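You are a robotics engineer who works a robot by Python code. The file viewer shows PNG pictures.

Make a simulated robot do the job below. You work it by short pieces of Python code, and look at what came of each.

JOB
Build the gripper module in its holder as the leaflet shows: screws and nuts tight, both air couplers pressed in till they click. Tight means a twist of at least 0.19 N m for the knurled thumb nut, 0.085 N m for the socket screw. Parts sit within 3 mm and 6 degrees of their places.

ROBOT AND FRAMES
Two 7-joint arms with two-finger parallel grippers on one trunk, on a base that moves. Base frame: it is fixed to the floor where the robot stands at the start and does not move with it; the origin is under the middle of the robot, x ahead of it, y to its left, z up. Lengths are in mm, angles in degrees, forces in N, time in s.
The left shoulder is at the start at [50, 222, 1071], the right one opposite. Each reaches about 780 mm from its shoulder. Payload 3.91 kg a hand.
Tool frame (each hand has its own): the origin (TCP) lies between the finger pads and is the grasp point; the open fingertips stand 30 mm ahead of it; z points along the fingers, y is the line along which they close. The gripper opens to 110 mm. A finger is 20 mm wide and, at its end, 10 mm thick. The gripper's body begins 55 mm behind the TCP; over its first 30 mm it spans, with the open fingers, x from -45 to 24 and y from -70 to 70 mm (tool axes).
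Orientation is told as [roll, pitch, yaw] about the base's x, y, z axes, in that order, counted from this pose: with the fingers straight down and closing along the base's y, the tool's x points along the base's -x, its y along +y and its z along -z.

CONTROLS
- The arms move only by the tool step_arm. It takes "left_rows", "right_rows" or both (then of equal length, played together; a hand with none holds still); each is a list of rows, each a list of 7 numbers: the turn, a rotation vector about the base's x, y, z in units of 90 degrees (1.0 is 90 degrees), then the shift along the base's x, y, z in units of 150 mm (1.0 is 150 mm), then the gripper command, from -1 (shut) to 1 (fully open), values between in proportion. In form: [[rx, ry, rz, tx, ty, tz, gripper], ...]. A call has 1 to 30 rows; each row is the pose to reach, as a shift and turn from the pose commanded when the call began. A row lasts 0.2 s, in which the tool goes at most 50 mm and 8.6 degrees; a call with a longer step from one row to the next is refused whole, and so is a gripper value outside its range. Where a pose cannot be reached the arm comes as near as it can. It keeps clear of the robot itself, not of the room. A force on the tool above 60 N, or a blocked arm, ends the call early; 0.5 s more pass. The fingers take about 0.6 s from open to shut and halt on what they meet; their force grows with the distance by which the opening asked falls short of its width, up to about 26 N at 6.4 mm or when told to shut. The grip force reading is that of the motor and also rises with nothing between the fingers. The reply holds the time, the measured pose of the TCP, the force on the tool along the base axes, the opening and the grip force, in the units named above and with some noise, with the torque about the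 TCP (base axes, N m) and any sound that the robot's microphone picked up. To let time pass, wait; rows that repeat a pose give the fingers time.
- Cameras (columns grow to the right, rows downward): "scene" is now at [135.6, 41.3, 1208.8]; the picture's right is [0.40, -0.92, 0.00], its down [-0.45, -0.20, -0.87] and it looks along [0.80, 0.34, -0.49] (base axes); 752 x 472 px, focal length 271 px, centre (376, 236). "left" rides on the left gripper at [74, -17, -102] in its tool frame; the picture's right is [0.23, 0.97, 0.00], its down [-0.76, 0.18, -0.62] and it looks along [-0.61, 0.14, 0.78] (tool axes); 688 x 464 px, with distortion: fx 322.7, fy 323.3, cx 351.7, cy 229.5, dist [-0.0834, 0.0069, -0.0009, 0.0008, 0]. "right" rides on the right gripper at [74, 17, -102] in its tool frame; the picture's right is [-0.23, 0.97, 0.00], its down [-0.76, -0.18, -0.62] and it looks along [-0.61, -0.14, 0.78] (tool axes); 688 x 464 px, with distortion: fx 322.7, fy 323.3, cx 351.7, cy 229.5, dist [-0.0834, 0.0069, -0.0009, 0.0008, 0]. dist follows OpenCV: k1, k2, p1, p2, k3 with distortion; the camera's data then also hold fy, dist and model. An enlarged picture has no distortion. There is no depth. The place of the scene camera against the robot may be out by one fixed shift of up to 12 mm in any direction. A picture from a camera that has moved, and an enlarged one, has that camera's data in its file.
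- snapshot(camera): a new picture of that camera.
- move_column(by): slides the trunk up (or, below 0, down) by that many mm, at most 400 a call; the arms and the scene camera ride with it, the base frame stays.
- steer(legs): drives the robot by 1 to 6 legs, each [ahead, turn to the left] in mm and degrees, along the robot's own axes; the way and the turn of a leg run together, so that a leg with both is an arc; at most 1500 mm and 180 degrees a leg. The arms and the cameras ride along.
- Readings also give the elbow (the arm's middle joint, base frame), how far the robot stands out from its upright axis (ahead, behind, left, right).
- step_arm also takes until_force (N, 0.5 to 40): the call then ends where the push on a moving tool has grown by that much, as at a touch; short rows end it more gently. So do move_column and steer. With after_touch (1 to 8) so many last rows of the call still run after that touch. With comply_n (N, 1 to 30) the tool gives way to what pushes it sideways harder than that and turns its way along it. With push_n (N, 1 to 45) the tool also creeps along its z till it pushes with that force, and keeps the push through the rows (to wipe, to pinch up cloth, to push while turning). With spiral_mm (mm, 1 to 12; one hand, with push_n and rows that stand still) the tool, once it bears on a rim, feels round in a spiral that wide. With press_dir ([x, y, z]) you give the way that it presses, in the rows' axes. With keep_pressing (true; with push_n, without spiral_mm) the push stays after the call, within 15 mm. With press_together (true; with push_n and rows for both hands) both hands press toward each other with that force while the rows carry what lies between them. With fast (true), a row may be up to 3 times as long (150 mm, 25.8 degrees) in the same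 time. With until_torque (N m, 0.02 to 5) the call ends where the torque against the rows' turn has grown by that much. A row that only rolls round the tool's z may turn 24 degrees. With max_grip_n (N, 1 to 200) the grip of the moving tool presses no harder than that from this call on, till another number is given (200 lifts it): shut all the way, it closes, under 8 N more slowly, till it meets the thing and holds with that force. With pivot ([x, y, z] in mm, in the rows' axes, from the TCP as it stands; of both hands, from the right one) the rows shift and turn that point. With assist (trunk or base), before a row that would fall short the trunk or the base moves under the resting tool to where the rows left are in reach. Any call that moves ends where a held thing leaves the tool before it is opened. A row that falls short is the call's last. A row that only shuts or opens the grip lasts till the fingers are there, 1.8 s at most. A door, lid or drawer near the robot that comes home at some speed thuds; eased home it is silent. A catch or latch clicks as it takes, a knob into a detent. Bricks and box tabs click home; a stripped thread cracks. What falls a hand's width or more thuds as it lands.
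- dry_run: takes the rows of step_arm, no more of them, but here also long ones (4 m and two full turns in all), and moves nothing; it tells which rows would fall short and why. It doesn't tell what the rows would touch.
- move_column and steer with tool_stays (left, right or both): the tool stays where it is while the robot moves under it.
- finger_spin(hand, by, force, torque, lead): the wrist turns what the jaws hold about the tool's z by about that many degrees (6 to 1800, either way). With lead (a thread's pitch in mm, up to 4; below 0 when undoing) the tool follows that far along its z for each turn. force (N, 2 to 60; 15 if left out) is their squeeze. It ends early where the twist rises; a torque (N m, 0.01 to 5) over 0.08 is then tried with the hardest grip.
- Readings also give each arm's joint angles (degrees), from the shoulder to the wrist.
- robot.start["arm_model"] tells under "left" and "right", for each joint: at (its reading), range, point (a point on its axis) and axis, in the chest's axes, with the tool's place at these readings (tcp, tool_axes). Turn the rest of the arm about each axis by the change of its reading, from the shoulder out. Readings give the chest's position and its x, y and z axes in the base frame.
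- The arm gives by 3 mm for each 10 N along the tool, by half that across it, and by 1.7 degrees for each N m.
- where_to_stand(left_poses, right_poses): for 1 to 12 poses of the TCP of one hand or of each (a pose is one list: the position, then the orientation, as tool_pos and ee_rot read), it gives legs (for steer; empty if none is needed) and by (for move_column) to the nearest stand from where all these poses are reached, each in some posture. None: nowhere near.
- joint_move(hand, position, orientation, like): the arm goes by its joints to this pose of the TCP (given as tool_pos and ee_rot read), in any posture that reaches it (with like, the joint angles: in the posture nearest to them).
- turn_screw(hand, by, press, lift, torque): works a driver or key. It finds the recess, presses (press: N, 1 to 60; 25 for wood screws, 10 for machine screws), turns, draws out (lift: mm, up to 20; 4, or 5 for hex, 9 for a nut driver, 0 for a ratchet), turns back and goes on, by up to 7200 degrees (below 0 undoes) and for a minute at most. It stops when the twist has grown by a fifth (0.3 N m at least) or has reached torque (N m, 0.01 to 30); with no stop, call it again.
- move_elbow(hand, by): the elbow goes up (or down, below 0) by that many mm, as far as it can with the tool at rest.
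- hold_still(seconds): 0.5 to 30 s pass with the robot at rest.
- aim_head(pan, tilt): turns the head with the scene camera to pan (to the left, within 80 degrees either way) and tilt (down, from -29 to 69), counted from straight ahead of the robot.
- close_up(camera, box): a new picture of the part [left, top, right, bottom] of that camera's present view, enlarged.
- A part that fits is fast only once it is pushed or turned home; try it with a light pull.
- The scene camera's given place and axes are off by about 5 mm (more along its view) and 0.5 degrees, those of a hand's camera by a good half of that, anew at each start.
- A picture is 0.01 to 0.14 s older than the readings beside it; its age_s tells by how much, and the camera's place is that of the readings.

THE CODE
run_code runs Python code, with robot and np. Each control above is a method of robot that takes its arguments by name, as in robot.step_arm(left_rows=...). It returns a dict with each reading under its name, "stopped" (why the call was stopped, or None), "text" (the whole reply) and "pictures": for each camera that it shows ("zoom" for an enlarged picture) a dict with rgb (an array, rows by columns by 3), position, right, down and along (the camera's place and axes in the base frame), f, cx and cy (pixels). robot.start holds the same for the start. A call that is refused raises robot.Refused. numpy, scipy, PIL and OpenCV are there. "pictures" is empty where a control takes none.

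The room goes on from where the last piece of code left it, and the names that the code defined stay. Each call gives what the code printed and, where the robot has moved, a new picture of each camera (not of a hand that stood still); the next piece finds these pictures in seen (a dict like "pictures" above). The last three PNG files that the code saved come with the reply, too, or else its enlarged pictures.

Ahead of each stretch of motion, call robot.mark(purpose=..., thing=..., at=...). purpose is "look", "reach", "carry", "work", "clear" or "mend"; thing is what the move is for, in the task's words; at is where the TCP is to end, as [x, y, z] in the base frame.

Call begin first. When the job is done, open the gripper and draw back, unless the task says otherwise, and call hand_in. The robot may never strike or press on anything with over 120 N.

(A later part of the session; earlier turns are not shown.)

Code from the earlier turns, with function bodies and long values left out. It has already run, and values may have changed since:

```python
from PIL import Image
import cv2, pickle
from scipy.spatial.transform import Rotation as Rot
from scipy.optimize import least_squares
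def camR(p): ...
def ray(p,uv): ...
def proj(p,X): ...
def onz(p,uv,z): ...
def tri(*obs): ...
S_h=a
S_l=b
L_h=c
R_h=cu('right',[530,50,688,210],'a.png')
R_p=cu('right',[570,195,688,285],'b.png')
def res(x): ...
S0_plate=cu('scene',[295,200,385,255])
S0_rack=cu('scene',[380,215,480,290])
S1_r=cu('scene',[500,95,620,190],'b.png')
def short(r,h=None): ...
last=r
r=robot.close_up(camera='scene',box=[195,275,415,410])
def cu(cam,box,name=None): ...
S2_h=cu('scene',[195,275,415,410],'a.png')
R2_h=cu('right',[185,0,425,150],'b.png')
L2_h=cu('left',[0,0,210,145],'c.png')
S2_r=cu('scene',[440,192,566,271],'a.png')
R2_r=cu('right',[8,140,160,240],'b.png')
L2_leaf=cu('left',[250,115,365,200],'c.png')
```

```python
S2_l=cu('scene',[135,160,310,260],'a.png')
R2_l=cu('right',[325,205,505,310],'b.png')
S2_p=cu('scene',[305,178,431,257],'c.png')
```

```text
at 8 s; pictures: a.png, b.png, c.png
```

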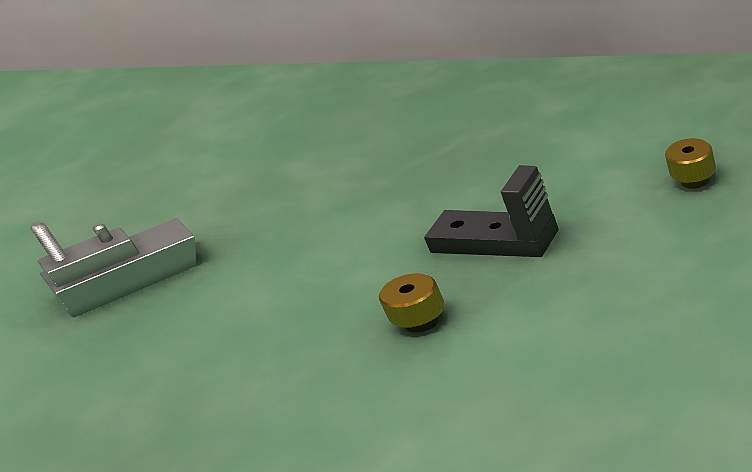

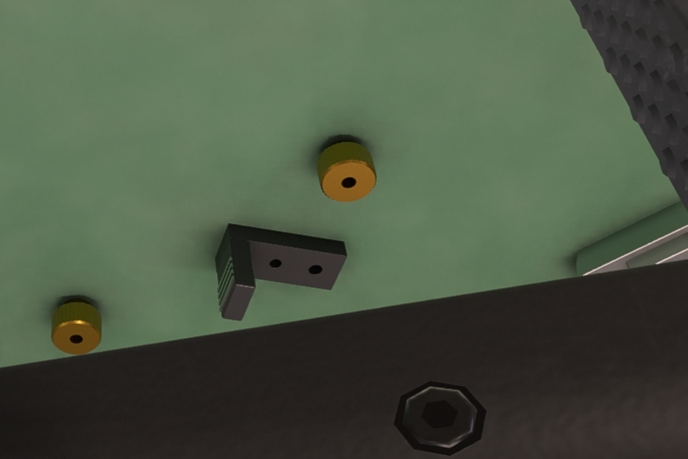

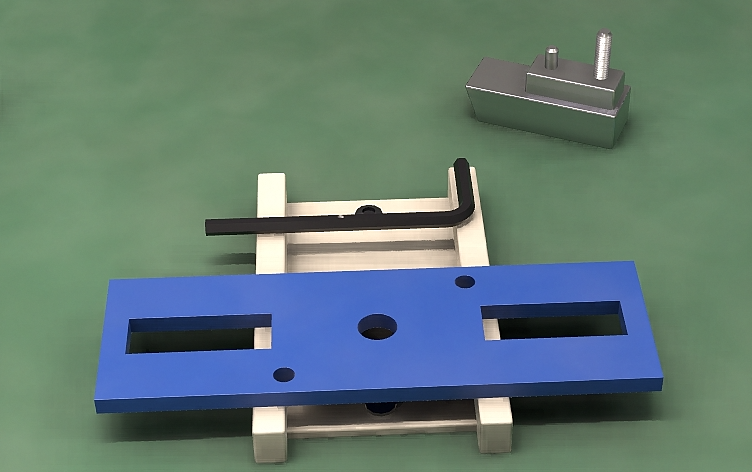

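```python
from scipy import ndimage as ndi
def _sm(p,s=0.8):
    key='_sm%.1f'%s
    if key not in p: p[key]=np.stack([ndi.gaussian_filter(p['rgb'][...,c].astype(float),s) for c in range(3)],-1)
    return p[key]
def edge_at(p,pt,n,k=4,tw=1):
    im=_sm(p);s=np.arange(-k-1,k+1.01,0.25);t=np.array([-n[1],n[0]])
    prof=0
    for o in np.arange(-tw,tw+0.1,1):
        xy=pt[None]+s[:,None]*n[None]+o*t[None]
        prof=prof+np.stack([ndi.map_coordinates(im[...,c],[xy[:,1],xy[:,0]],order=1,mode='nearest') for c in range(3)],-1)
    prof/=(2*tw+1)
    g=np.linalg.norm(prof[8:]-prof[:-8],axis=1);ss=s[4:-4]
    i=int(np.argmax(g))
    if i==0 or i==len(g)-1: return None,0
    lo=i;hi=i
    while lo>0 and g[lo-1]>0.7*g[i]: lo-=1
    while hi<len(g)-1 and g[hi+1]>0.7*g[i]: hi+=1
    w=g[lo:hi+1]-0.7*g[i]
    return pt+n*(ss[lo:hi+1]@w/w.sum()),g[i]
def fitline(p,a,b,k=4,f0=0.08,f1=0.92):
    a=np.array(a,float);b=np.array(b,float);d=b-a;Ln=np.linalg.norm(d);d/=Ln;n=np.array([-d[1],d[0]])
    H,W=p['rgb'].shape[:2];E=[]
    for f in np.linspace(f0,f1,int(min(60,max(6,Ln/2)))):
        q=a+f*(b-a)
        if not(5<q[0]<W-5 and 5<q[1]<H-5): continue
        e,g=edge_at(p,q,n,k)
        if e is not None and g>5: E.append(e)
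    E=np.array(E)
    if len(E)<3: return a,d
    vx,vy,x0,y0=cv2.fitLine(E.astype(np.float32),cv2.DIST_WELSCH,0.6,0.01,0.01).ravel()
    return np.array([x0,y0],float),np.array([vx,vy],float)
def isect(l1,l2):
    t=np.linalg.solve(np.array([l1[1],-l2[1]]).T,l2[0]-l1[0]);return l1[0]+t[0]*l1[1]
def rpoly(p,pts,k=4):
    n=len(pts);L=[fitline(p,pts[i],pts[(i+1)%n],k) for i in range(n)]
    return [isect(L[i-1],L[i]) for i in range(n)]
def circ(c,r,n=48,Rm=np.eye(3)):
    t=np.linspace(0,2*np.pi,n,endpoint=False)
    return np.array(c,float)+np.stack([r*np.cos(t),r*np.sin(t),0*t],1)@Rm.T
def rcirc(p,uv,z,rad,k=3,full=False):
    # refine a level circle (radius rad, near height z) seen at pixel uv -> pixel of its centre, radius
    C=onz(p,uv,z)
    for it in range(3):
        Q=proj(p,circ(C,rad));T=np.roll(Q,-1,0)-np.roll(Q,1,0);T/=np.linalg.norm(T,axis=1)[:,None]
        E=[]
        for q,t in zip(Q,T):
            e,g=edge_at(p,q,np.array([-t[1],t[0]]),k if it==0 else max(2,k-1),0)
            if e is not None and g>5: E.append(onz(p,e,z)[:2])
        E=np.array(E)
        if len(E)<10: break
        o=least_squares(lambda x:np.linalg.norm(E-x[:2],axis=1)-x[2],[C[0],C[1],rad],loss='cauchy',f_scale=0.12)
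        C=np.array([o.x[0],o.x[1],z]);rad=o.x[2]
    return (proj(p,C)[0],rad,C) if full else proj(p,C)[0]
OBS=[] # (picture, view, cam, stand, name, uv, sigma)
def add(p,view,cam,stand,d,sig=1.0):
    for n,uv in d.items(): OBS.append((p,view,cam,stand,n,np.array(uv,float),sig))
def addpoly(p,view,cam,stand,names,pts,sig=0.5,k=4):
    q=rpoly(p,pts,k);print(view,names[0],np.round(np.array(q)-np.array(pts),1).tolist())
    add(p,view,cam,stand,{n:u for n,u in zip(names,q) if n},sig)
def addcirc(p,view,cam,stand,n,uv,z,rad,sig=0.5,k=3):
    q,rr,_=rcirc(p,uv,z,rad,k,full=True);print(view,n,np.round(q-uv,1),round(rr,2));add(p,view,cam,stand,{n:q},sig)
CN=['c_fl','c_fr','c_br','c_bl'];SN=['s_fl','s_fr','s_br','s_bl'];PN=['p_fl','p_fr','p_br','p_bl']
addpoly(S_h,'S0','scene',0,CN,[(160,205),(590,217),(616,137),(221,127)])
addpoly(L_h,'L0','left',0,CN,[(579,228),(131,271),(154,379),(573,341)])
addpoly(S2_h,'S2','scene',1,CN,[(127,215),(624,187),(615,57),(175,79)])
addpoly(R2_h,'R2','right',1,CN,[(562,233),(97,187),(122,344),(543,381)])
addpoly(R_h,'R0','right',0,[None,'c_fr','c_br',None],[(680,130),(277,321),(294,405),(680,230)])
addpoly(L2_h,'L2','left',1,['c_fl',None,None,'c_bl'],[(477,280),(8,32),(8,172),(459,392)])
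addpoly(S2_h,'S2','scene',1,SN,[(164,170),(600,147),(597,93),(183,113)])
addpoly(R2_h,'R2','right',1,SN,[(536,277),(127,238),(136,304),(529,340)])
addpoly(L_h,'L0','left',0,SN,[(557,264),(157,303),(166,347),(555,311)])
addpoly(S_h,'S0','scene',0,SN,[(198,181),(578,191),(590,158),(223,148)])
addpoly(S2_h,'S2','scene',1,PN,[(242,348),(506,332),(509,225),(266,239)])
addpoly(R2_h,'R2','right',1,PN,[(460,94),(218,69),(227,186),(453,208)])
addpoly(L_h,'L0','left',0,PN,[(458,124),(226,148),(238,227),(459,205)])
addpoly(R_h,'R0','right',0,PN,[(573,68),(337,189),(345,254),(571,147)])
addpoly(S_h,'S0','scene',0,PN,[(233,313),(462,320),(488,257),(274,251)])
for p,v,c,s,d in [(S_h,'S0','scene',0,[(299,288),(423,292),(307,197),(480,143)]),(L_h,'L0','left',0,[(408,163),(281,177),(429,259),(287.5,352.5)]),(R_h,'R0','right',0,[(518,128.5),(389,193),(573.5,197.5),(420.5,338.5)]),(S2_h,'S2','scene',1,[(309,297),(452,288),(298,185),(471,80)]),(R2_h,'R2','right',1,[(405.5,138),(274,125),(412,241.5),(262,337)]),(L2_h,'L2','left',1,[(354,132),(213,52),(327,219),(160,229)])]:
    for n,uv,z,rad in zip(['blue','red','h1','h2'],d,[849,849,873,873],[12,12,3,3]): addcirc(p,v,c,s,n,uv,z,rad)
add(S_h,'S0','scene',0,{'sc_fl':(77,352),'sc_fr':(640,370),'sc_br':(685,195)},1.5)
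add(L_h,'L0','left',0,{'sc_fl':(624,74),'sc_fr':(60,134),'sc_br':(113,347),'sc_bl':(604,301)},1.5)
add(R_h,'R0','right',0,{'sc_fr':(158,250),'sc_br':(202,409)},1.5)
add(S2_h,'S2','scene',1,{'sc_fl':(60,386),'sc_fr':(699,344),'sc_br':(666,80)},1.5)
add(R2_h,'R2','right',1,{'sc_fl':(632,107),'sc_fr':(51,44),'sc_br':(105,349),'sc_bl':(584,391)},1.5)
add(L2_h,'L2','left',1,{'sc_fl':(603,213),'sc_bl':(551,418)},1.5)
add(S2_r,'S2','scene',1,{'rodtop':(262,69),'scr1':(141,309),'scr2':(304,303),'cred':(492.5,241.5),'cblue':(656.5,235),'r_fl':(72,376),'r_fr':(724,348),'r_bl':(40,294),'rs1':(73,305),'rs2':(686,327)},1.2)
add(R2_r,'R2','right',1,{'rodtop':(419,388),'scr1':(542,185),'scr2':(403,175),'cred':(212,196),'cblue':(64,184),'r_fl':(606,139),'r_fr':(38,95),'r_bl':(636,223),'rs1':(606,205),'rs2':(71,117)},1.2)
add(S0_rack,'S0','scene',0,{'scr1':(195,164),'scr2':(318,167.5),'cred':(448,123.5),'cblue':(573,127),'r_fl':(133,205),'r_fr':(635,217),'r_bl':(134,160),'rs1':(153,167),'rs2':(610,203)},1.2)
add(S1_r,'S1','scene',0,{'rodtop':(381,47),'scr1':(198,170),'scr2':(320,196),'cred':(480,176),'cblue':(619,205),'r_fl':(124,197),'r_fr':(641,310),'r_bl':(136,155),'rs1':(153,165),'rs2':(620,292)},1.2)
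add(S2_l,'S2','scene',1,{'nut1':(407,288.5),'nut2':(688,149.5),'j1a':(457,224.5),'j1b':(495,225.5),'slL_stud':(37,226),'slL_pin':(99,227)},1.0)
add(R2_l,'R2','right',1,{'nut1':(348.5,182),'nut2':(76,339),'j1a':(315.5,269),'j1b':(275.5,263)},1.0)
add(S_l,'S0','scene',0,{'nut1':(373,272),'nut2':(676,180),'j1a':(434,232),'j1b':(471,235),'slL_stud':(46,196),'slL_pin':(100,206)},1.0)
QN=['q_fl','q_fr','q_br','q_bl']
add(S2_p,'S2','scene',1,{'q_fl':(94,401),'q_fr':(663,377),'q_br':(634,261),'q_bl':(109,280),'q_c':(378,326.5),'q_h1':(284,374.5),'q_h2':(465,282),'slR_stud':(604,32),'slR_pin':(552,49)},1.0)
add(S0_plate,'S0','scene',0,{'q_fl':(85,322),'q_fr':(629,335),'q_br':(639,250),'q_bl':(129,238),'q_c':(370,284),'q_h1':(267.5,313.5),'q_h2':(467,256.5),'slR_stud':(665,60),'slR_pin':(619,79)},1.0)
add(R_p,'R0','right',0,{'q_fl':(472,84),'q_bl':(479,197),'q_c':(185,250),'q_h1':(274.5,176.5)},1.0)
```

```text
S0 c_fl [[-2.6, -0.7], [-2.4, -0.4], [-0.0, -0.8], [0.6, -1.3]]
L0 c_fl [[0.6, -0.6], [-1.6, 0.6], [-0.5, -0.1], [-0.6, -0.3]]
S2 c_fl [[-1.3, -0.1], [-0.1, 0.2], [-0.7, -0.5], [-1.0, -1.2]]
R2 c_fl [[1.1, 0.6], [-1.0, -0.4], [-0.1, -0.2], [-0.2, 0.8]]
R0 None [[-0.9, 2.0], [-1.0, 0.0], [-1.3, 0.8], [-2.8, 9.1]]
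L2 c_fl [[0.6, 1.1], [-2.5, -4.8], [-0.8, -1.1], [-0.9, 0.5]]
S2 s_fl [[-0.7, 0.8], [-0.2, 0.3], [-0.5, -0.9], [-0.4, -0.0]]
R2 s_fl [[0.5, -0.2], [-1.5, -0.9], [-0.5, -0.3], [-0.3, 0.1]]
L0 s_fl [[-0.5, -0.2], [-0.5, -0.7], [0.1, 0.5], [-0.9, 0.3]]
S0 s_fl [[-1.7, -0.5], [-0.9, 0.2], [-0.3, -0.4], [-0.4, -0.3]]
S2 p_fl [[-0.6, -0.6], [-0.3, -1.2], [-0.4, -0.0], [-0.3, -0.2]]
R2 p_fl [[-0.4, 1.1], [-0.6, -0.0], [-0.1, 0.2], [-0.3, 0.8]]
L0 p_fl [[-0.6, -1.0], [-0.7, -0.5], [-0.6, 0.9], [-0.3, 0.8]]
R0 p_fl [[0.6, -0.5], [-0.7, -0.7], [-0.0, 1.7], [-0.8, 0.2]]
S0 p_fl [[-1.3, 0.4], [-1.3, 0.8], [0.5, 0.1], [-0.7, -0.4]]
S0 blue [-0.4 -0.8] 12.17
S0 red [-0.2 -1. ] 12.14
S0 h1 [-0.9 -0.7] 2.99
S0 h2 [ 0.1 -0.1] 2.98
L0 blue [-0.9  1. ] 12.12
L0 red [-0.7  0.1] 12.1
L0 h1 [-0.2 -0.2] 2.98
L0 h2 [-0.2 -0.2] 2.96
R0 blue [-0.2  0.8] 11.86
R0 red [-0.2  0.4] 11.82
R0 h1 [-0.5 -0.4] 2.85
R0 h2 [-0.1 -0.6] 2.81
S2 blue [-0.4 -0.5] 12.22
S2 red [-0.9 -0.2] 12.19
S2 h1 [-0.7 -0.2] 3.09
S2 h2 [-0.6 -0.1] 3.08
R2 blue [-0.4  0.8] 11.85
R2 red [-0.3 -0.1] 11.85
R2 h1 [-0.7 -0.3] 3.0
R2 h2 [-0.1 -0. ] 2.97
L2 blue [-0.2  0.3] 12.04
L2 red [0.2 0.5] 12.02
L2 h1 [-0.4  0.1] 2.96
L2 h2 [ 0.1 -0.3] 2.95
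at 8 s; pictures: none, as the robot has not moved
```

```python
def Rz(a):
    a=np.radians(a);return np.array([[np.cos(a),-np.sin(a),0],[np.sin(a),np.cos(a),0],[0,0,1]])
def rv(v): return Rot.from_rotvec(np.radians(v)).as_matrix()
PAR={} # name -> (value, prior mean, prior sigma)
def par(n,init,sig=None):
    if n not in PAR:
        init=np.atleast_1d(np.array(init,float))
        PAR[n]=[init.copy(),init.copy(),None if sig is None else np.broadcast_to(np.array(sig,float),init.shape).copy()]
par('H',[504,397,873,20.5]);par('dim',[60,176,21,31,25,156,-50,25,-24,-70,45])
for c in('left','right'): par('m_'+c,np.zeros(6),[2.5,2.5,3.5,.3,.3,.3])
par('m_scene',np.zeros(6),[4,4,7,.5,.5,.5]);par('sh',np.zeros(3),7)
HEAD={0:0.,1:39.3};REF=1
def hpt(n,V):
    W,L,ha,hb,sw,sl,pa,pb,pz,ba,bb=V['dim']
    sg={'fl':(-1,1),'fr':(-1,-1),'br':(1,-1),'bl':(1,1)}
    if n[:2]=='c_': a,b=sg[n[2:]];q=(a*W/2,b*L/2,0)
    elif n[:2]=='s_': a,b=sg[n[2:]];q=(a*sw/2,b*sl/2,0)
    elif n[:2]=='p_': a,b=sg[n[2:]];q=(ba if a<0 else -W/2,b*bb,pz)
    elif n=='h1': q=(-ha,hb,0)
    elif n=='h2': q=(ha,-hb,0)
    elif n=='blue': q=(pa,pb,pz)
    elif n=='red': q=(pa,-pb,pz)
    else: return None
    return V['H'][:3]+Rz(V['H'][3])@np.array(q)
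def campose(p,view,cam,stand,V):
    if '_R' not in p: p['_R']=camR(p)
    Rc=p['_R'];o=np.array(p['position'],float);m=V['m_'+cam]
    o=o+Rc@m[:3];Rc=Rc@rv(m[3:])
    if cam=='scene': o=o+Rz(HEAD[stand])@V['sh']
    if view is not None and 'v_'+view in V:
        v=V['v_'+view];o=o+v[:3];Rc=rv(v[3:])@Rc
    if 'st%d'%stand in V:
        s=V['st%d'%stand];c=np.array([200,200,0.]);Rs=Rz(s[2]);o=Rs@(o-c)+c+np.array([s[0],s[1],0]);Rc=Rs@Rc
    return o,Rc
def vals(): return {k:v[0] for k,v in PAR.items()}
def solve(verbose=True):
    V=vals()
    for p,view,cam,stand,n,uv,sig in OBS:
        par('v_'+view,np.zeros(6),[.35,.35,.35,.05,.05,.05])
        if stand!=REF: par('st%d'%stand,np.zeros(3),[3,3,.3])
        if hpt(n,V) is None and 'X_'+n not in PAR:
            oo=[(o[0],o[5]) for o in OBS if o[4]==n]
            par('X_'+n,onz(oo[0][0],oo[0][1],845),300)
    keys=list(PAR);idx={};i=0
    for k in keys: idx[k]=slice(i,i+len(PAR[k][0]));i+=len(PAR[k][0])
    x0=np.concatenate([PAR[k][0] for k in keys])
    pk=[k for k in keys if PAR[k][2] is not None]
    def f(x):
        V={k:x[idx[k]] for k in keys};cp={};pt={};out=[]
        for p,view,cam,stand,n,uv,sig in OBS:
            if id(p) not in cp: cp[id(p)]=campose(p,view,cam,stand,V)
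            if n not in pt:
                X=hpt(n,V);pt[n]=V['X_'+n] if X is None else X
            o,Rc=cp[id(p)];q=(pt[n]-o)@Rc
            out.append([(p['f']*q[0]/q[2]+p['cx']-uv[0])/sig,(p['f']*q[1]/q[2]+p['cy']-uv[1])/sig])
        return np.concatenate([np.ravel(out)]+[(V[k]-PAR[k][1])/PAR[k][2] for k in pk])
    m=len(f(x0));Sp=np.zeros((m,len(x0)),bool)
    for j,(p,view,cam,stand,n,uv,sig) in enumerate(OBS):
        for k in ['m_'+cam,'v_'+view,'st%d'%stand,'sh']+(['X_'+n] if 'X_'+n in idx else ['H','dim']):
            if k in idx: Sp[2*j:2*j+2,idx[k]]=True
    j=2*len(OBS)
    for k in pk:
        for i in range(idx[k].start,idx[k].stop): Sp[j,i]=True;j+=1
    from scipy.optimize._numdiff import approx_derivative,group_columns
    from scipy.sparse import csc_matrix
    Ss=csc_matrix(Sp);gr=group_columns(Ss)
    o=least_squares(f,x0,jac=lambda x:approx_derivative(f,x,method='2-point',abs_step=1e-4,sparsity=(Ss,gr)).toarray(),loss='soft_l1',f_scale=2,x_scale='jac',max_nfev=30)
    C=np.linalg.pinv(o.jac.T@o.jac);sd=np.sqrt(np.diag(C))
    global SD;SD={k:sd[idx[k]] for k in keys}
    for k in keys: PAR[k][0]=o.x[idx[k]].copy()
    rr=o.fun[:2*len(OBS)].reshape(-1,2);print('rms',rr.std())
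    for j,ob in enumerate(OBS):
        if np.abs(rr[j]).max()>3: print('  out',ob[1],ob[4],rr[j]*ob[6])
    for k in keys:
        if verbose is True or any(k.startswith(s) for s in verbose): print(k,PAR[k][0],'+-',SD[k])
solve()
```

```text
rms 0.698678861168324
  out S2 slL_stud [ 0.59 -6.39]
  out S0 slL_stud [-0.92  4.15]
H [501.97 399.62 873.82  20.9 ] +- [3.22 2.04 4.31 0.17]
dim [ 58.24 176.14  20.94  30.01  24.6  159.94 -51.77  25.04 -22.18 -67.82  44.88] +- [0.5  1.49 0.19 0.26 0.24 1.35 0.44 0.22 0.22 0.58 0.38]
m_left [ 0.76 -0.57  4.93  0.08  0.11 -0.36] +- [1.85 1.83 2.71 0.12 0.13 0.14]
m_right [ 1.11 -0.1  -2.26  0.08  0.02  0.04] +- [1.98 1.91 2.85 0.1  0.12 0.14]
m_scene [ 3.91  0.11  5.71  0.03  0.09 -0.1 ] +- [1.76 2.59 2.94 0.09 0.15 0.11]
sh [ 1.14 -3.54 -0.71] +- [2.68 2.71 3.88]
v_S0 [ 1.73 -2.04 -0.57 -0.02 -0.   -0.03] +- [1.13 1.12 0.43 0.04 0.04 0.05]
st0 [1.35 0.2  0.09] +- [1.56 2.48 0.06]
v_L0 [ 0.24  0.7  -0.56  0.05  0.02  0.12] +- [0.37 0.53 0.48 0.06 0.05 0.08]
v_S2 [ 0.82 -1.69 -0.07 -0.02 -0.    0.01] +- [0.65 1.34 0.33 0.04 0.04 0.05]
v_R2 [-0.84 -0.72  1.42 -0.13  0.03 -0.05] +- [0.59 0.54 0.8  0.08 0.05 0.05]
v_R0 [-0.25  0.36  0.17  0.03  0.02  0.01] +- [0.37 0.4  0.36 0.05 0.05 0.05]
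v_L2 [-0.04 -0.29 -0.07 -0.04  0.02  0.02] +- [0.34 0.38 0.34 0.05 0.05 0.05]
X_sc_fl [398.16 481.4  828.46] +- [2.59 2.01 4.68]
X_sc_fr [478.76 269.7  829.17] +- [3.14 2.43 4.68]
X_sc_br [587.03 311.25 829.09] +- [3.92 2.39 4.71]
X_sc_bl [506.96 522.4  828.08] +- [3.38 2.24 4.84]
X_rodtop [815.38 186.73 879.21] +- [5.77 3.28 4.34]
X_scr1 [722.32 212.17 848.71] +- [4.98 3.   4.53]
X_scr2 [740.12 165.51 848.64] +- [5.13 3.29 4.53]
X_cred [758.42 118.5  870.62] +- [5.28 3.6  4.36]
X_cblue [776.12  71.93 870.54] +- [5.45 3.92 4.37]
X_r_fl [697.03 228.87 839.67] +- [4.75 2.88 4.59]
X_r_fr [768.95  42.18 839.63] +- [5.42 4.12 4.59]
X_r_bl [730.67 241.55 839.76] +- [5.03 2.87 4.6 ]
X_rs1 [726.08 231.35 841.43] +- [4.99 2.91 4.58]
X_rs2 [773.12  52.48 841.16] +- [5.45 4.05 4.58]
v_S1 [ 0.36 -0.26  0.29 -0.02 -0.23 -0.16] +- [0.41 0.38 0.39 0.05 0.08 0.1 ]
X_nut1 [654.03 660.33 841.26] +- [4.53 3.25 4.7 ]
X_nut2 [799.09 597.1  841.05] +- [5.77 3.11 4.73]
X_j1a [712.77 681.85 832.5 ] +- [5.09 3.55 4.83]
X_j1b [718.13 663.04 832.12] +- [5.11 3.41 4.82]
X_slL_stud [639.11 861.58 847.36] +- [11.33 18.65  9.37]
X_slL_pin [646.87 833.3  844.98] +- [6.1  8.35 5.91]
X_q_fl [649.82 458.93 840.53] +- [4.43 2.39 4.66]
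X_q_fr [714.13 295.68 839.18] +- [4.95 2.62 4.64]
X_q_br [767.11 316.   839.74] +- [5.42 2.65 4.66]
X_q_bl [703.17 479.49 840.98] +- [4.91 2.56 4.69]
X_q_c [707.3  387.   841.16] +- [4.9  2.44 4.64]
X_q_h1 [677.68 407.84 840.82] +- [4.65 2.38 4.64]
X_q_h2 [738.5  367.05 840.35] +- [5.19 2.51 4.67]
X_slR_stud [872.87 352.17 861.48] +- [6.53 2.82 4.61]
X_slR_pin [871.96 371.37 850.82] +- [6.46 2.79 4.66]
at 8 s; pictures: none, as the robot has not moved
```

```python
q=rpoly(L2_leaf,[(593,313),(147,72),(83,205),(552,441)],k=3);print(q)
sc=5
dst=np.array([[-88,29],[88,29],[88,-29],[-88,-29]],np.float32)*sc+np.array([100*sc,40*sc],np.float32)
Hm=cv2.getPerspectiveTransform(np.array(q,np.float32),dst)
im=cv2.warpPerspective(L2_leaf['rgb'],Hm,(200*sc,115*sc),flags=cv2.INTER_CUBIC)
im=np.clip(im*1.5,0,255).astype(np.uint8)
for x in range(-90,91,10):
    cv2.line(im,(int((100+x)*sc),0),(int((100+x)*sc),12),(255,0,0),1);cv2.putText(im,str(x),(int((100+x)*sc)-10,26),0,0.4,(255,0,0),1)
Image.fromarray(im).save('a.png')
S2_pi=cu('scene',[450,195,510,240],'b.png')
R2_pi=cu('right',[80,192,140,240],'c.png')
```

```text
[array([593.73, 311.58]), array([146.9 ,  70.36]), array([ 80.8 , 204.56]), array([551.6 , 442.95])]
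at 8 s; pictures: a.png, b.png, c.png
```

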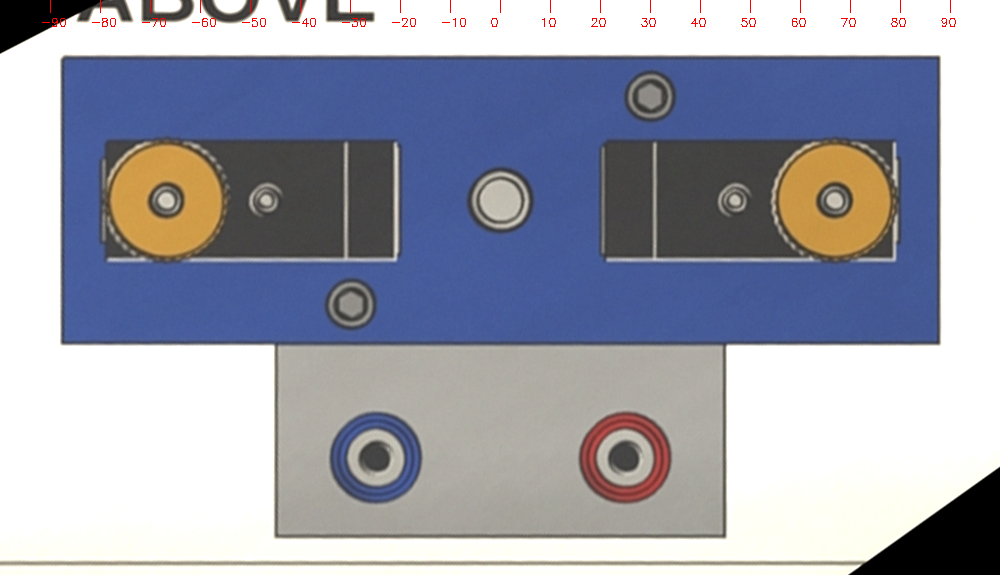

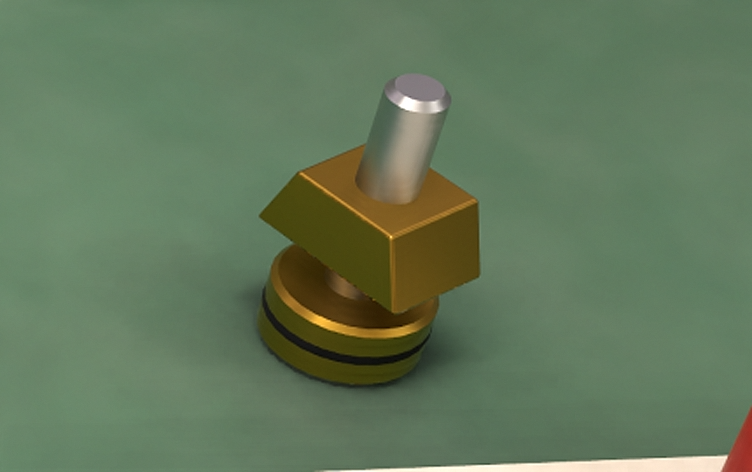

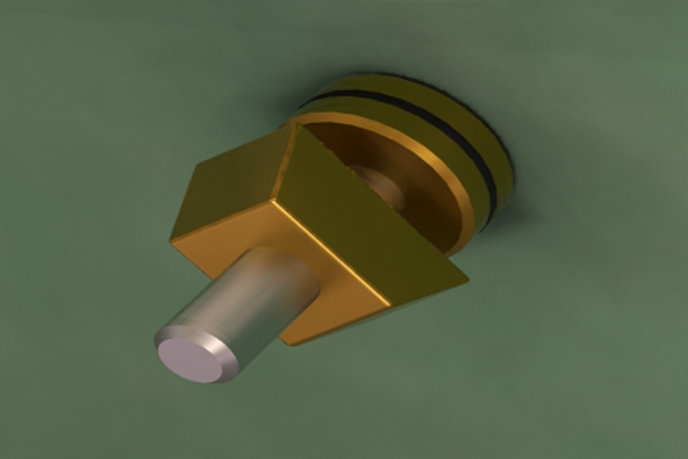

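```python
STAND=1
def cc(p,view=None,cam=None,stand=None):
    cam=cam or p['cam'];stand=p.get('stand',STAND) if stand is None else stand;view=view or p.get('view')
    o,Rc=campose(p,view,cam,stand,vals());q=dict(p);q.pop('_R',None)
    q.update(position=o,right=Rc[:,0],down=Rc[:,1],along=Rc[:,2]);return q
def toH(X): h=PAR['H'][0];return (np.array(X)-h[:3])@Rz(h[3])
def frH(q): h=PAR['H'][0];return h[:3]+np.array(q,float)@Rz(h[3]).T
A=cc(S2_pi,'S2');B=cc(R2_pi,'R2')
W={}
for n,s,r_ in [('top',(419,87),(190,360)),('t_fr',(391,236),(273,201)),('t_fl',(299,173),(391,305)),('t_br',(478,199),(170,241)),('b_fr',(393,316),(298,122)),('b_fl',(258,216),(470,281)),('b_br',(481,275),(197,163))]:
    X,e=tri((A,s),(B,r_));W[n]=X;print(n,X,e,toH(X))
for a_,b_ in [('t_fr','t_fl'),('b_fr','b_fl'),('t_fr','t_br'),('b_fr','b_br')]:
    d=W[b_]-W[a_];print(a_,b_,np.linalg.norm(d),np.degrees(np.arctan2(d[1],d[0])))
print((W['t_fl']+W['t_br'])/2,(W['b_fl']+W['b_br'])/2)
def draw(p,polys,name,sc=1,col=(0,255,255),crop=None,gain=1):
    im=np.clip(p['rgb']*float(gain),0,255).astype(np.uint8)
    im=cv2.resize(im,None,fx=sc,fy=sc,interpolation=cv2.INTER_CUBIC) if sc!=1 else im.copy()
    for P_ in polys:
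        c=col
        if isinstance(P_,tuple): P_,c=P_
        Q=(proj(p,P_)+0.5)*sc-0.5
        if len(Q)==1: cv2.drawMarker(im,tuple(int(round(v)) for v in Q[0]),c,cv2.MARKER_CROSS,9,1)
        else: cv2.polylines(im,[np.round(Q*16).astype(np.int32)],True,c,1,cv2.LINE_AA,4)
    if crop: im=im[int(crop[1]*sc):int(crop[3]*sc),int(crop[0]*sc):int(crop[2]*sc)]
    Image.fromarray(im).save(name)
c0=W['top']
pol=[circ([c0[0],c0[1],z],r_) for z,r_ in [(824,15.7),(833,15.7),(c0[2]-1.5,6),(W['t_fr'][2],6)]]
draw(A,pol,'a.png');draw(B,pol,'b.png')
draw(cc(S2_h,'S2'),[circ(frH([0,0,z]),16.2) for z in (0,-20,-38)],'c.png',sc=1.5)
for k in PAR:
    if k[:2]=='X_': print(k,toH(PAR[k][0]))
AM=robot.start['arm_model']
def fk(h,q,rd=None):
    m=AM[h];Rr=np.eye(3);t=np.zeros(3);pts=[]
    for i in range(7):
        p0=np.array(m['point'][i]);ax=np.array(m['axis'][i]);pts.append(Rr@p0+t)
        Ri=rv(ax/np.linalg.norm(ax)*(q[i]-m['at'][i]));t=t+Rr@(p0-Ri@p0);Rr=Rr@Ri
    pts.append(Rr@np.array(m['tcp'])+t);Rt=Rr@np.array(m['tool_axes']).T
    rd=rd or last;C=np.array(rd['chest axes']).T;c=np.array(rd['chest position'])
    return np.array(pts)@C.T+c,C@Rt
pts,Rt=fk('right',last['right_joint angles']);print(pts,Rt)
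print(toH(pts[1]),toH(fk('left',last['left_joint angles'])[0][1]))
```

```text
top [816.37 186.29 879.14] [0.08, 0.08] [ 217.6  -311.47    5.32]
t_fr [800.47 185.2  856.32] [0.13, 0.13] [ 202.35 -306.81  -17.5 ]
t_fl [815.92 202.37 856.01] [0.13, 0.13] [ 222.91 -296.28  -17.81]
t_br [817.03 169.8  856.33] [0.25, 0.25] [ 212.33 -327.1   -17.49]
b_fr [795.95 180.92 841.91] [0.14, 0.14] [ 196.61 -309.2   -31.91]
b_fl [819.87 206.93 841.8 ] [0.01, 0.01] [ 228.23 -293.43  -32.02]
b_br [812.88 165.43 842.1 ] [0.3, 0.3] [ 206.9  -329.7   -31.72]
t_fr t_fl 23.10395260084326 48.032987596059236
b_fr b_fl 35.33543122716119 47.396178769976714
t_fr t_br 22.610421095786933 -42.90750462905941
b_fr b_br 22.94427588671672 -42.452928218166456
[816.47 186.09 856.17] [816.38 186.18 841.95]
X_sc_fl [-67.79 113.43 -45.36]
X_sc_fr [ -68.04 -113.09  -44.65]
X_sc_br [  47.94 -112.9   -44.73]
X_sc_bl [ 48.47 112.92 -45.74]
X_rodtop [ 216.84 -310.7     5.39]
X_scr1 [ 138.97 -253.73  -25.11]
X_scr2 [ 138.95 -303.68  -25.18]
X_cred [ 139.27 -354.11   -3.2 ]
X_cblue [ 139.2  -403.94   -3.28]
X_r_fl [ 121.31 -229.11  -34.15]
X_r_fr [ 121.88 -429.17  -34.19]
X_r_bl [ 157.26 -229.26  -34.06]
X_rs1 [ 149.33 -237.16  -32.39]
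X_rs2 [ 129.46 -421.03  -32.66]
X_nut1 [235.07 189.3  -32.56]
X_nut2 [348.03  78.47 -32.77]
X_j1a [297.62 188.44 -41.32]
X_j1b [295.92 168.96 -41.7 ]
X_slL_stud [292.93 382.62 -26.46]
X_slL_pin [290.1  353.43 -28.84]
X_q_fl [159.28   2.65 -33.29]
X_q_fr [ 161.12 -172.8   -34.64]
X_q_br [ 217.86 -172.72  -34.08]
X_q_bl [216.46   2.82 -32.84]
X_q_c [187.32 -85.05 -32.66]
X_q_h1 [167.08 -55.02 -33.  ]
X_q_h2 [ 209.35 -114.81  -33.47]
X_slR_stud [ 329.57 -176.66  -12.34]
X_slR_pin [ 335.56 -158.4   -23.  ]
[[ 347.59  119.86 1071.9 ]
 [ 388.35   70.   1071.9 ]
 [ 457.42  114.89 1106.44]
 [ 605.7   233.   1195.05]
 [ 569.41  306.77 1241.39]
 [ 457.56  444.19 1324.66]
 [ 457.6   444.2  1269.66]
 [ 457.69  444.21 1134.66]] [[-0.77 -0.63  0.  ]
 [-0.63  0.77  0.  ]
 [-0.   -0.   -1.  ]]
[-223.75 -267.39  198.08] [-363.73  154.41  198.08]
at 8 s; pictures: a.png, b.png, c.png
```

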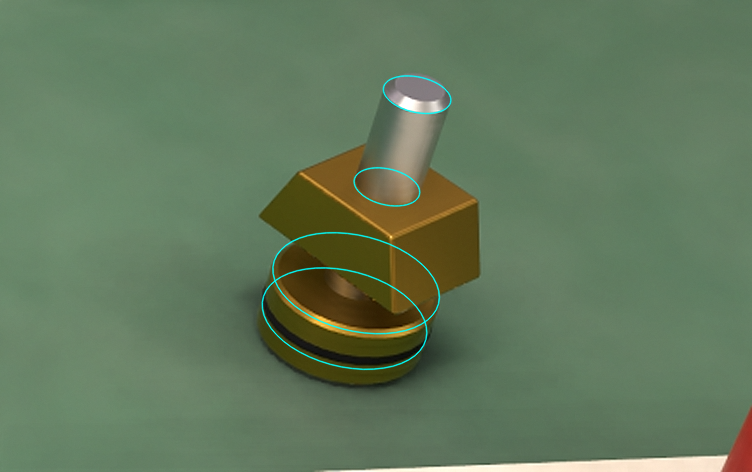

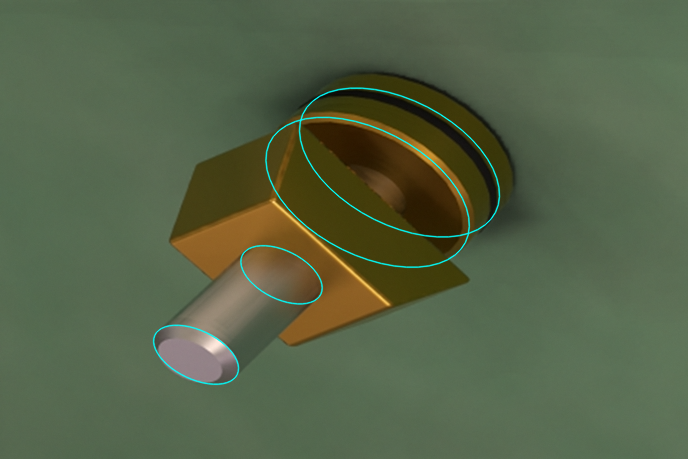

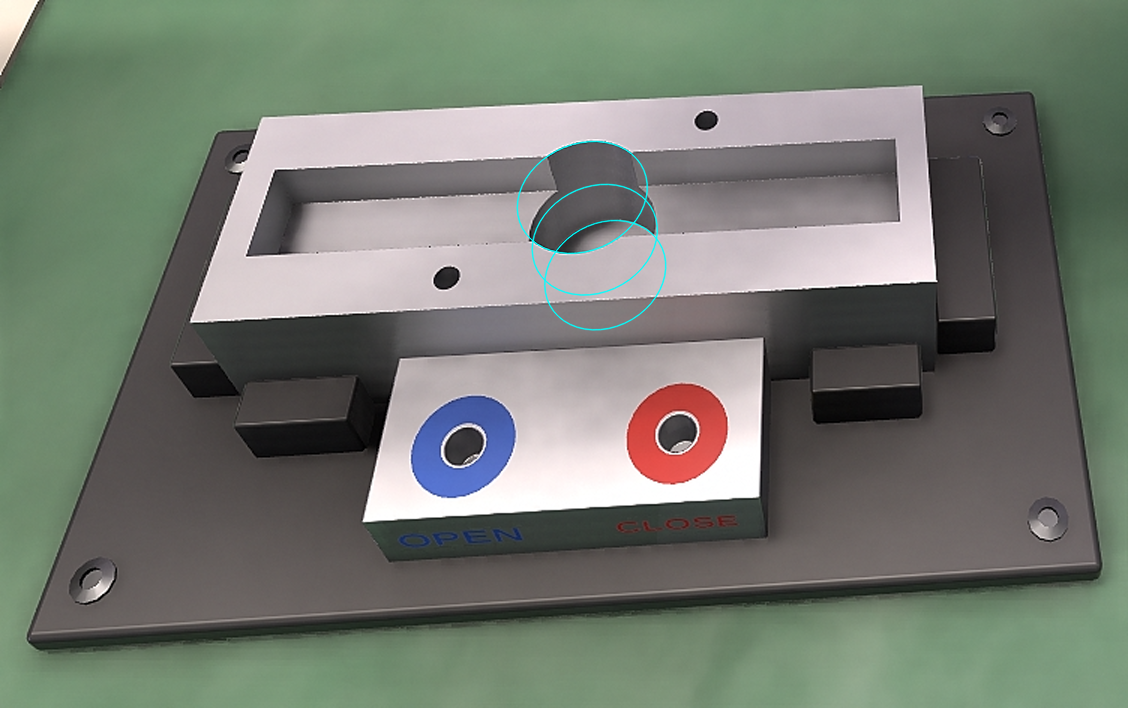

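```python
FR_a=cu('right',[170,185,290,275],'a.png');FR_b=cu('right',[440,135,560,225],'b.png')
FL_a=cu('left',[130,125,250,215]);FL_b=cu('left',[425,182,545,272],'c.png')
R0=np.diag([-1.,1,-1])
def Rtool(rpy): return Rot.from_euler('xyz',rpy,degrees=True).as_matrix()
def cur(h): return np.array(last[h+'_tool_pos'],float),Rtool(last[h+'_ee_rot'])
GW={'left':110.,'right':110.}
def gcmd(w): return float(np.clip(w/55-1,-1,1))
def mkrows(h,wps,rpy=None,w=None,vmax=42,wmax=7.5,blend=40,rot_span=(0,1),w_span=(0,0.8),hold=0,minrows=2):
    p0,Rc=cur(h);P_=[p0]+[np.array(x,float) for x in wps]
    pts=[P_[0]]
    for i in range(1,len(P_)-1):
        a,b,c=P_[i-1],P_[i],P_[i+1];la=np.linalg.norm(b-a);lc=np.linalg.norm(c-b)
        s=b+(a-b)/la*min(blend,la*0.5);e=b+(c-b)/lc*min(blend,lc*0.5)
        for t in np.linspace(0,1,12): pts.append((1-t)**2*s+2*t*(1-t)*b+t*t*e)
    pts.append(P_[-1]);pts=np.array(pts)
    s=np.r_[0,np.cumsum(np.linalg.norm(np.diff(pts,axis=0),axis=1))];Ln=max(s[-1],1e-6)
    u=np.linspace(0,1,400);X=np.stack([np.interp(u*Ln,s,pts[:,k]) for k in range(3)],1)
    dr=np.zeros(3) if rpy is None else np.degrees(Rot.from_matrix(Rtool(rpy)@Rc.T).as_rotvec())
    fr=np.clip((u-rot_span[0])/(rot_span[1]-rot_span[0]),0,1)
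    cost=np.r_[0,np.cumsum(np.maximum(np.linalg.norm(np.diff(X,axis=0),axis=1)/vmax,np.diff(fr)*np.linalg.norm(dr)/wmax)+1e-9)]
    T=cost[-1];n=max(minrows,int(np.ceil(T+1.5)))
    vv=np.minimum(1,np.minimum(np.arange(1,n+1),np.arange(n,0,-1))/2.4);tt=np.cumsum(vv)/vv.sum()*T
    uu=np.interp(tt,cost,u);w0=GW[h];w1=w0 if w is None else w;rows=[]
    for x in uu:
        pos=np.array([np.interp(x,u,X[:,k]) for k in range(3)]);f=np.interp(x,u,fr)
        fw=np.clip((x-w_span[0])/(w_span[1]-w_span[0]),0,1)
        rows.append([*(dr*f/90),*((pos-p0)/150),gcmd(w0+(w1-w0)*fw)])
    rows+= [rows[-1]]*hold
    return [[float(v) for v in r_] for r_ in rows]
def step(h,rows,quiet=False,**kw):
    global last
    r=robot.step_arm(**{h+'_rows':rows},**kw);last=r;GW[h]=(rows[-1][6]+1)*55
    if not quiet: short(r,h)
    extra=[l for l in r['text'].split('\n') if not l.startswith(('t:','left_','right_','trunk travel','robot x','stands out','chest','head pan'))]
    if extra: print('  >>',extra)
    return r
def go(h,wps,rpy=None,w=None,kw={},quiet=False,**k): return step(h,mkrows(h,wps,rpy,w,**k),quiet=quiet,**kw)
def dry(h,wps,rpy=None,w=None,**k):
    rows=mkrows(h,wps,rpy,w,**k);print(len(rows),'rows;',robot.dry_run(**{h+'_rows':rows})['text'])
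def grip(h,w,n=1,**kw): return step(h,[[0,0,0,0,0,0,gcmd(w)]]*n,**kw)
pis=np.array([816.4,186.2,879.2])
dry('right',[pis+[-40,20,130],pis+[0,0,55]],[0,0,47.5],40)
dry('right',[pis+[0,0,55],frH([0,0,110])],[0,0,110.9],40)
dry('right',[pis+[0,0,55],frH([335,-160,-20])],[0,0,92],40)
```

```text
14 rows; every row is in reach
22 rows; right hand would fall short: row 11, 12, 13, 14, 15, 16 (row 11: joint 7 at its end (1 is at the shoulder); short by 29.0 mm and 3.0 degrees; another posture of the arm reaches the last pose; with assist the robot looks for a place from which the rows are in reach)
18 rows; right hand would fall short: row 11, 12, 13, 14, 15, 16, 17, 18 (row 11: joint 7 at its end (1 is at the shoulder); short by 22.0 mm and 2.0 degrees; another posture of the arm reaches the last pose; with assist the robot looks for a place from which the rows are in reach)
at 8 s; pictures: scene, a.png, b.png, c.png
```

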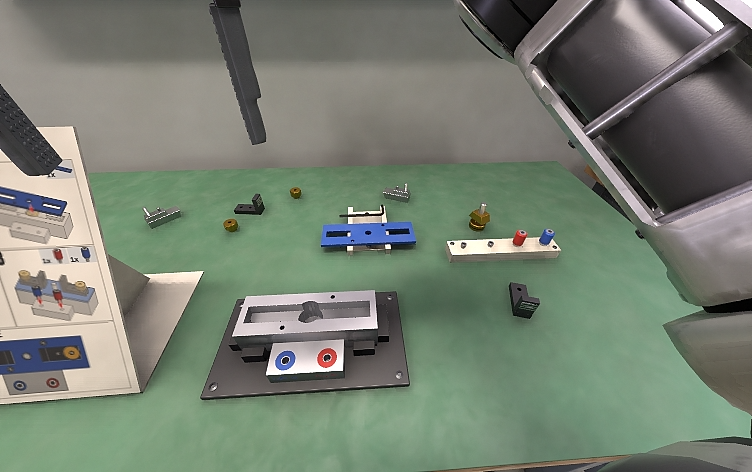

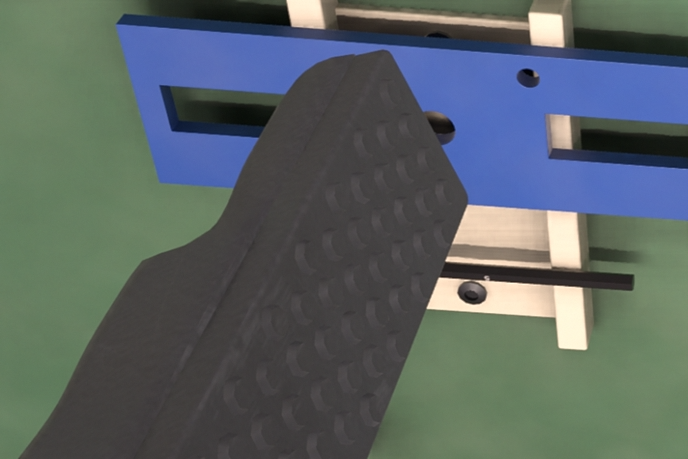

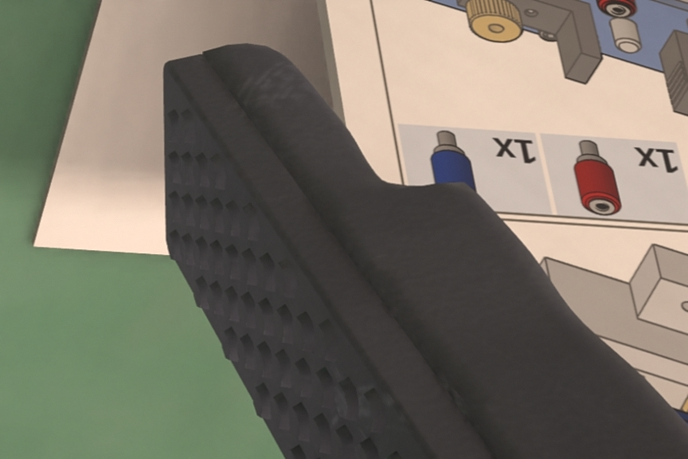

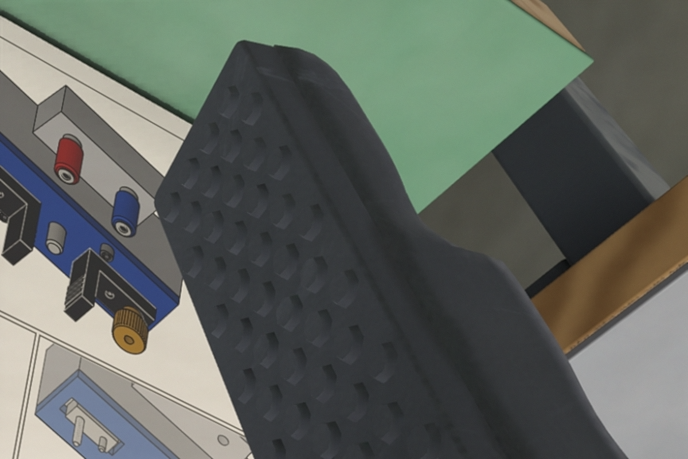

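```python
def swivel(h,pts):
    s,e,w=pts[1],pts[3],pts[5];n=(w-s)/np.linalg.norm(w-s);up=np.array([0,0,1.])-n[2]*n;up/=np.linalg.norm(up)
    out=np.cross(up,n)*(1 if h=='left' else -1);d=e-s
    return np.degrees(np.arctan2(d@up,d@out))
def ik(h,pos,rpy,sw,q0=None,rd=None):
    q0=np.array(q0 if q0 is not None else last[h+'_joint angles'],float);Rt=Rtool(rpy)@R0
    def f(q):
        pts,R_=fk(h,q,rd);return np.r_[pts[-1]-pos,200*Rot.from_matrix(R_@Rt.T).as_rotvec(),swivel(h,pts)-sw,0.001*(q-q0)]
    o=least_squares(f,q0,method='lm');rg=np.array(AM[h]['range'])
    return o.x,np.abs(o.fun[:6]).max(),np.minimum(o.x-rg[:,0],rg[:,1]-o.x).min()
for nm,pos,yaws in [('piston',pis+[0,0,12],[-42.5,20]),('bore',frH([0,0,35]),[20.9,-69]),('slR',frH([335,-160,-12]),[-88]),('slRplace',frH([0,-50,32]),[-69]),('screw',frH([139,-254,0]),[20.9])]:
    for y in yaws:
        for sw in (10,40,70):
            q,e,m=ik('right',pos,[0,0,y],sw);print(nm,y,sw,q.round(0),round(e,1),round(m))
for nm,pos,yaws in [('bore',frH([0,50,35]),[20.9,110.9])]:
    for y in yaws:
        for sw in (10,40,70):
            q,e,m=ik('left',pos,[0,0,y],sw);print('L',nm,y,sw,q.round(0),round(e,1),round(m))
```

```text
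piston -42.5 10 [ 110.   66. -115.   90.  -82.   84.  -77.] 0.0 31
piston -42.5 40 [ 137.   51. -160.   90.  -59.   64.  -85.] 0.0 -13
piston -42.5 70 [ 141.   30. -184.   90.  -27.   49. -103.] 0.0 -37
piston 20 10 [ 110.   66. -115.   90.  -82.   84. -140.] 0.0 31
piston 20 40 [ 137.   51. -160.   90.  -59.   64. -147.] 0.0 -13
piston 20 70 [ 141.   30. -184.   90.  -27.   49. -166.] 0.0 -37
bore 20.9 10 [102.  24. -97. 115. -81.  84. -72.] 0.0 29
bore 20.9 40 [ 127.   16. -122.  115.  -62.   60.  -81.] 0.0 25
bore 20.9 70 [ 145.   -1. -142.  115.  -32.   41. -103.] 0.0 5
bore -69 10 [102.  24. -97. 115. -81.  84.  18.] 0.0 29
bore -69 40 [ 127.   16. -122.  115.  -62.   60.    9.] 0.0 25
bore -69 70 [ 145.   -1. -142.  115.  -32.   41.  -13.] 0.0 5
slR -88 10 [  91.   25. -101.   36.  -81.   85.  -42.] 0.0 30
slR -88 40 [ 100.   21. -133.   36.  -52.   76.  -46.] 0.0 14
slR -88 70 [ 105.   13. -163.   36.  -21.   71.  -54.] 0.0 -16
slRplace -69 10 [103.  34. -99. 123. -82.  83.  16.] 0.0 21
slRplace -69 40 [ 130.   24. -127.  123.  -65.   57.    8.] 0.0 20
slRplace -69 70 [ 149.    4. -147.  123.  -35.   37.  -15.] 0.0 0
screw 20.9 10 [ 111.   69. -116.  111.  -86.   81. -121.] 0.0 31
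screw 20.9 40 [ 142.   50. -162.  111.  -67.   57. -128.] 0.0 -15
screw 20.9 70 [ 147.   26. -182.  111.  -35.   37. -149.] 0.0 -35
L bore 20.9 10 [ -79.  162.   84.  107.  -81.   84. -110.] 0.0 -15
L bore 20.9 40 [ -56.  170.   59.  107.  -61.   61. -118.] 0.0 -23
L bore 20.9 70 [ -38.  185.   40.  107.  -30.   44. -140.] 0.0 -38
L bore 110.9 10 [-79. 162.  84. 107. -81.  84. -20.] 0.0 -15
L bore 110.9 40 [-56. 170.  59. 107. -61.  61. -28.] 0.0 -23
L bore 110.9 70 [-38. 185.  40. 107. -30.  43. -50.] 0.0 -38
at 8 s; pictures: none, as the robot has not moved
```

```python
robot.mark(purpose='reach',thing='piston with wedge (step 2)',at=[816.4,186.2,891])
wp=[pis+[-15,10,140],pis+[0,0,52]]
dry('right',wp,[0,0,-42.5],36,blend=80,rot_span=(0,0.9))
r=go('right',wp,[0,0,-42.5],36,blend=80,rot_span=(0,0.9))
NV=[2]
def newview(): NV[0]+=1
def look(cam,X,half,name=None,aspect=None):
    # enlarged picture round the point X (base frame), half = half width in mm
    full=robot.snapshot(camera=cam)['pictures'][cam];full['cam']=cam
    c=cc(full);uv=proj(c,X)[0];dep=(np.array(X)-c['position'])@c['along'];H_,W_=full['rgb'].shape[:2]
    hw=max(half*full['f']/dep,W_/12);hh=hw*H_/W_
    x0=np.clip(uv[0]-hw,0,max(0,W_-2*hw));y0=np.clip(uv[1]-hh,0,max(0,H_-2*hh))
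    p=cu(cam,[x0,y0,min(W_,x0+2*hw),min(H_,y0+2*hh)],name)
    p['view']=cam[0].upper()+str(NV[0]);p['stand']=STAND;p['read']={k:v for k,v in last.items() if k not in('pictures','text')}
    return p
newview()
R3_pi=look('right',pis+[0,0,-22],50,'a.png')
R3_f=look('right',cur('right')[0]+[0,0,-22],45,'b.png')
S3_pi=look('scene',pis+[0,0,0],90,'c.png')
```

```text
14 rows; every row is in reach
t=10.8 stopped=None
 right pos [817.1, 185.8, 930.1] rot [0.0, -0.1, -42.5] F [-0.1, 0.6, 0.1] T [0.0, -0.02, 0.0] w 35.8 gf 0.0
   q [106.5, 67.1, -102.8, 88.8, -83.7, 92.6, -77.0] elbow [654.7, -52.6, 1104.5]
  >> ["right joints allow a turn about the tool's z of: [250.0, -90.0]"]
at 11 s; pictures: scene, right, a.png, b.png, c.png
```

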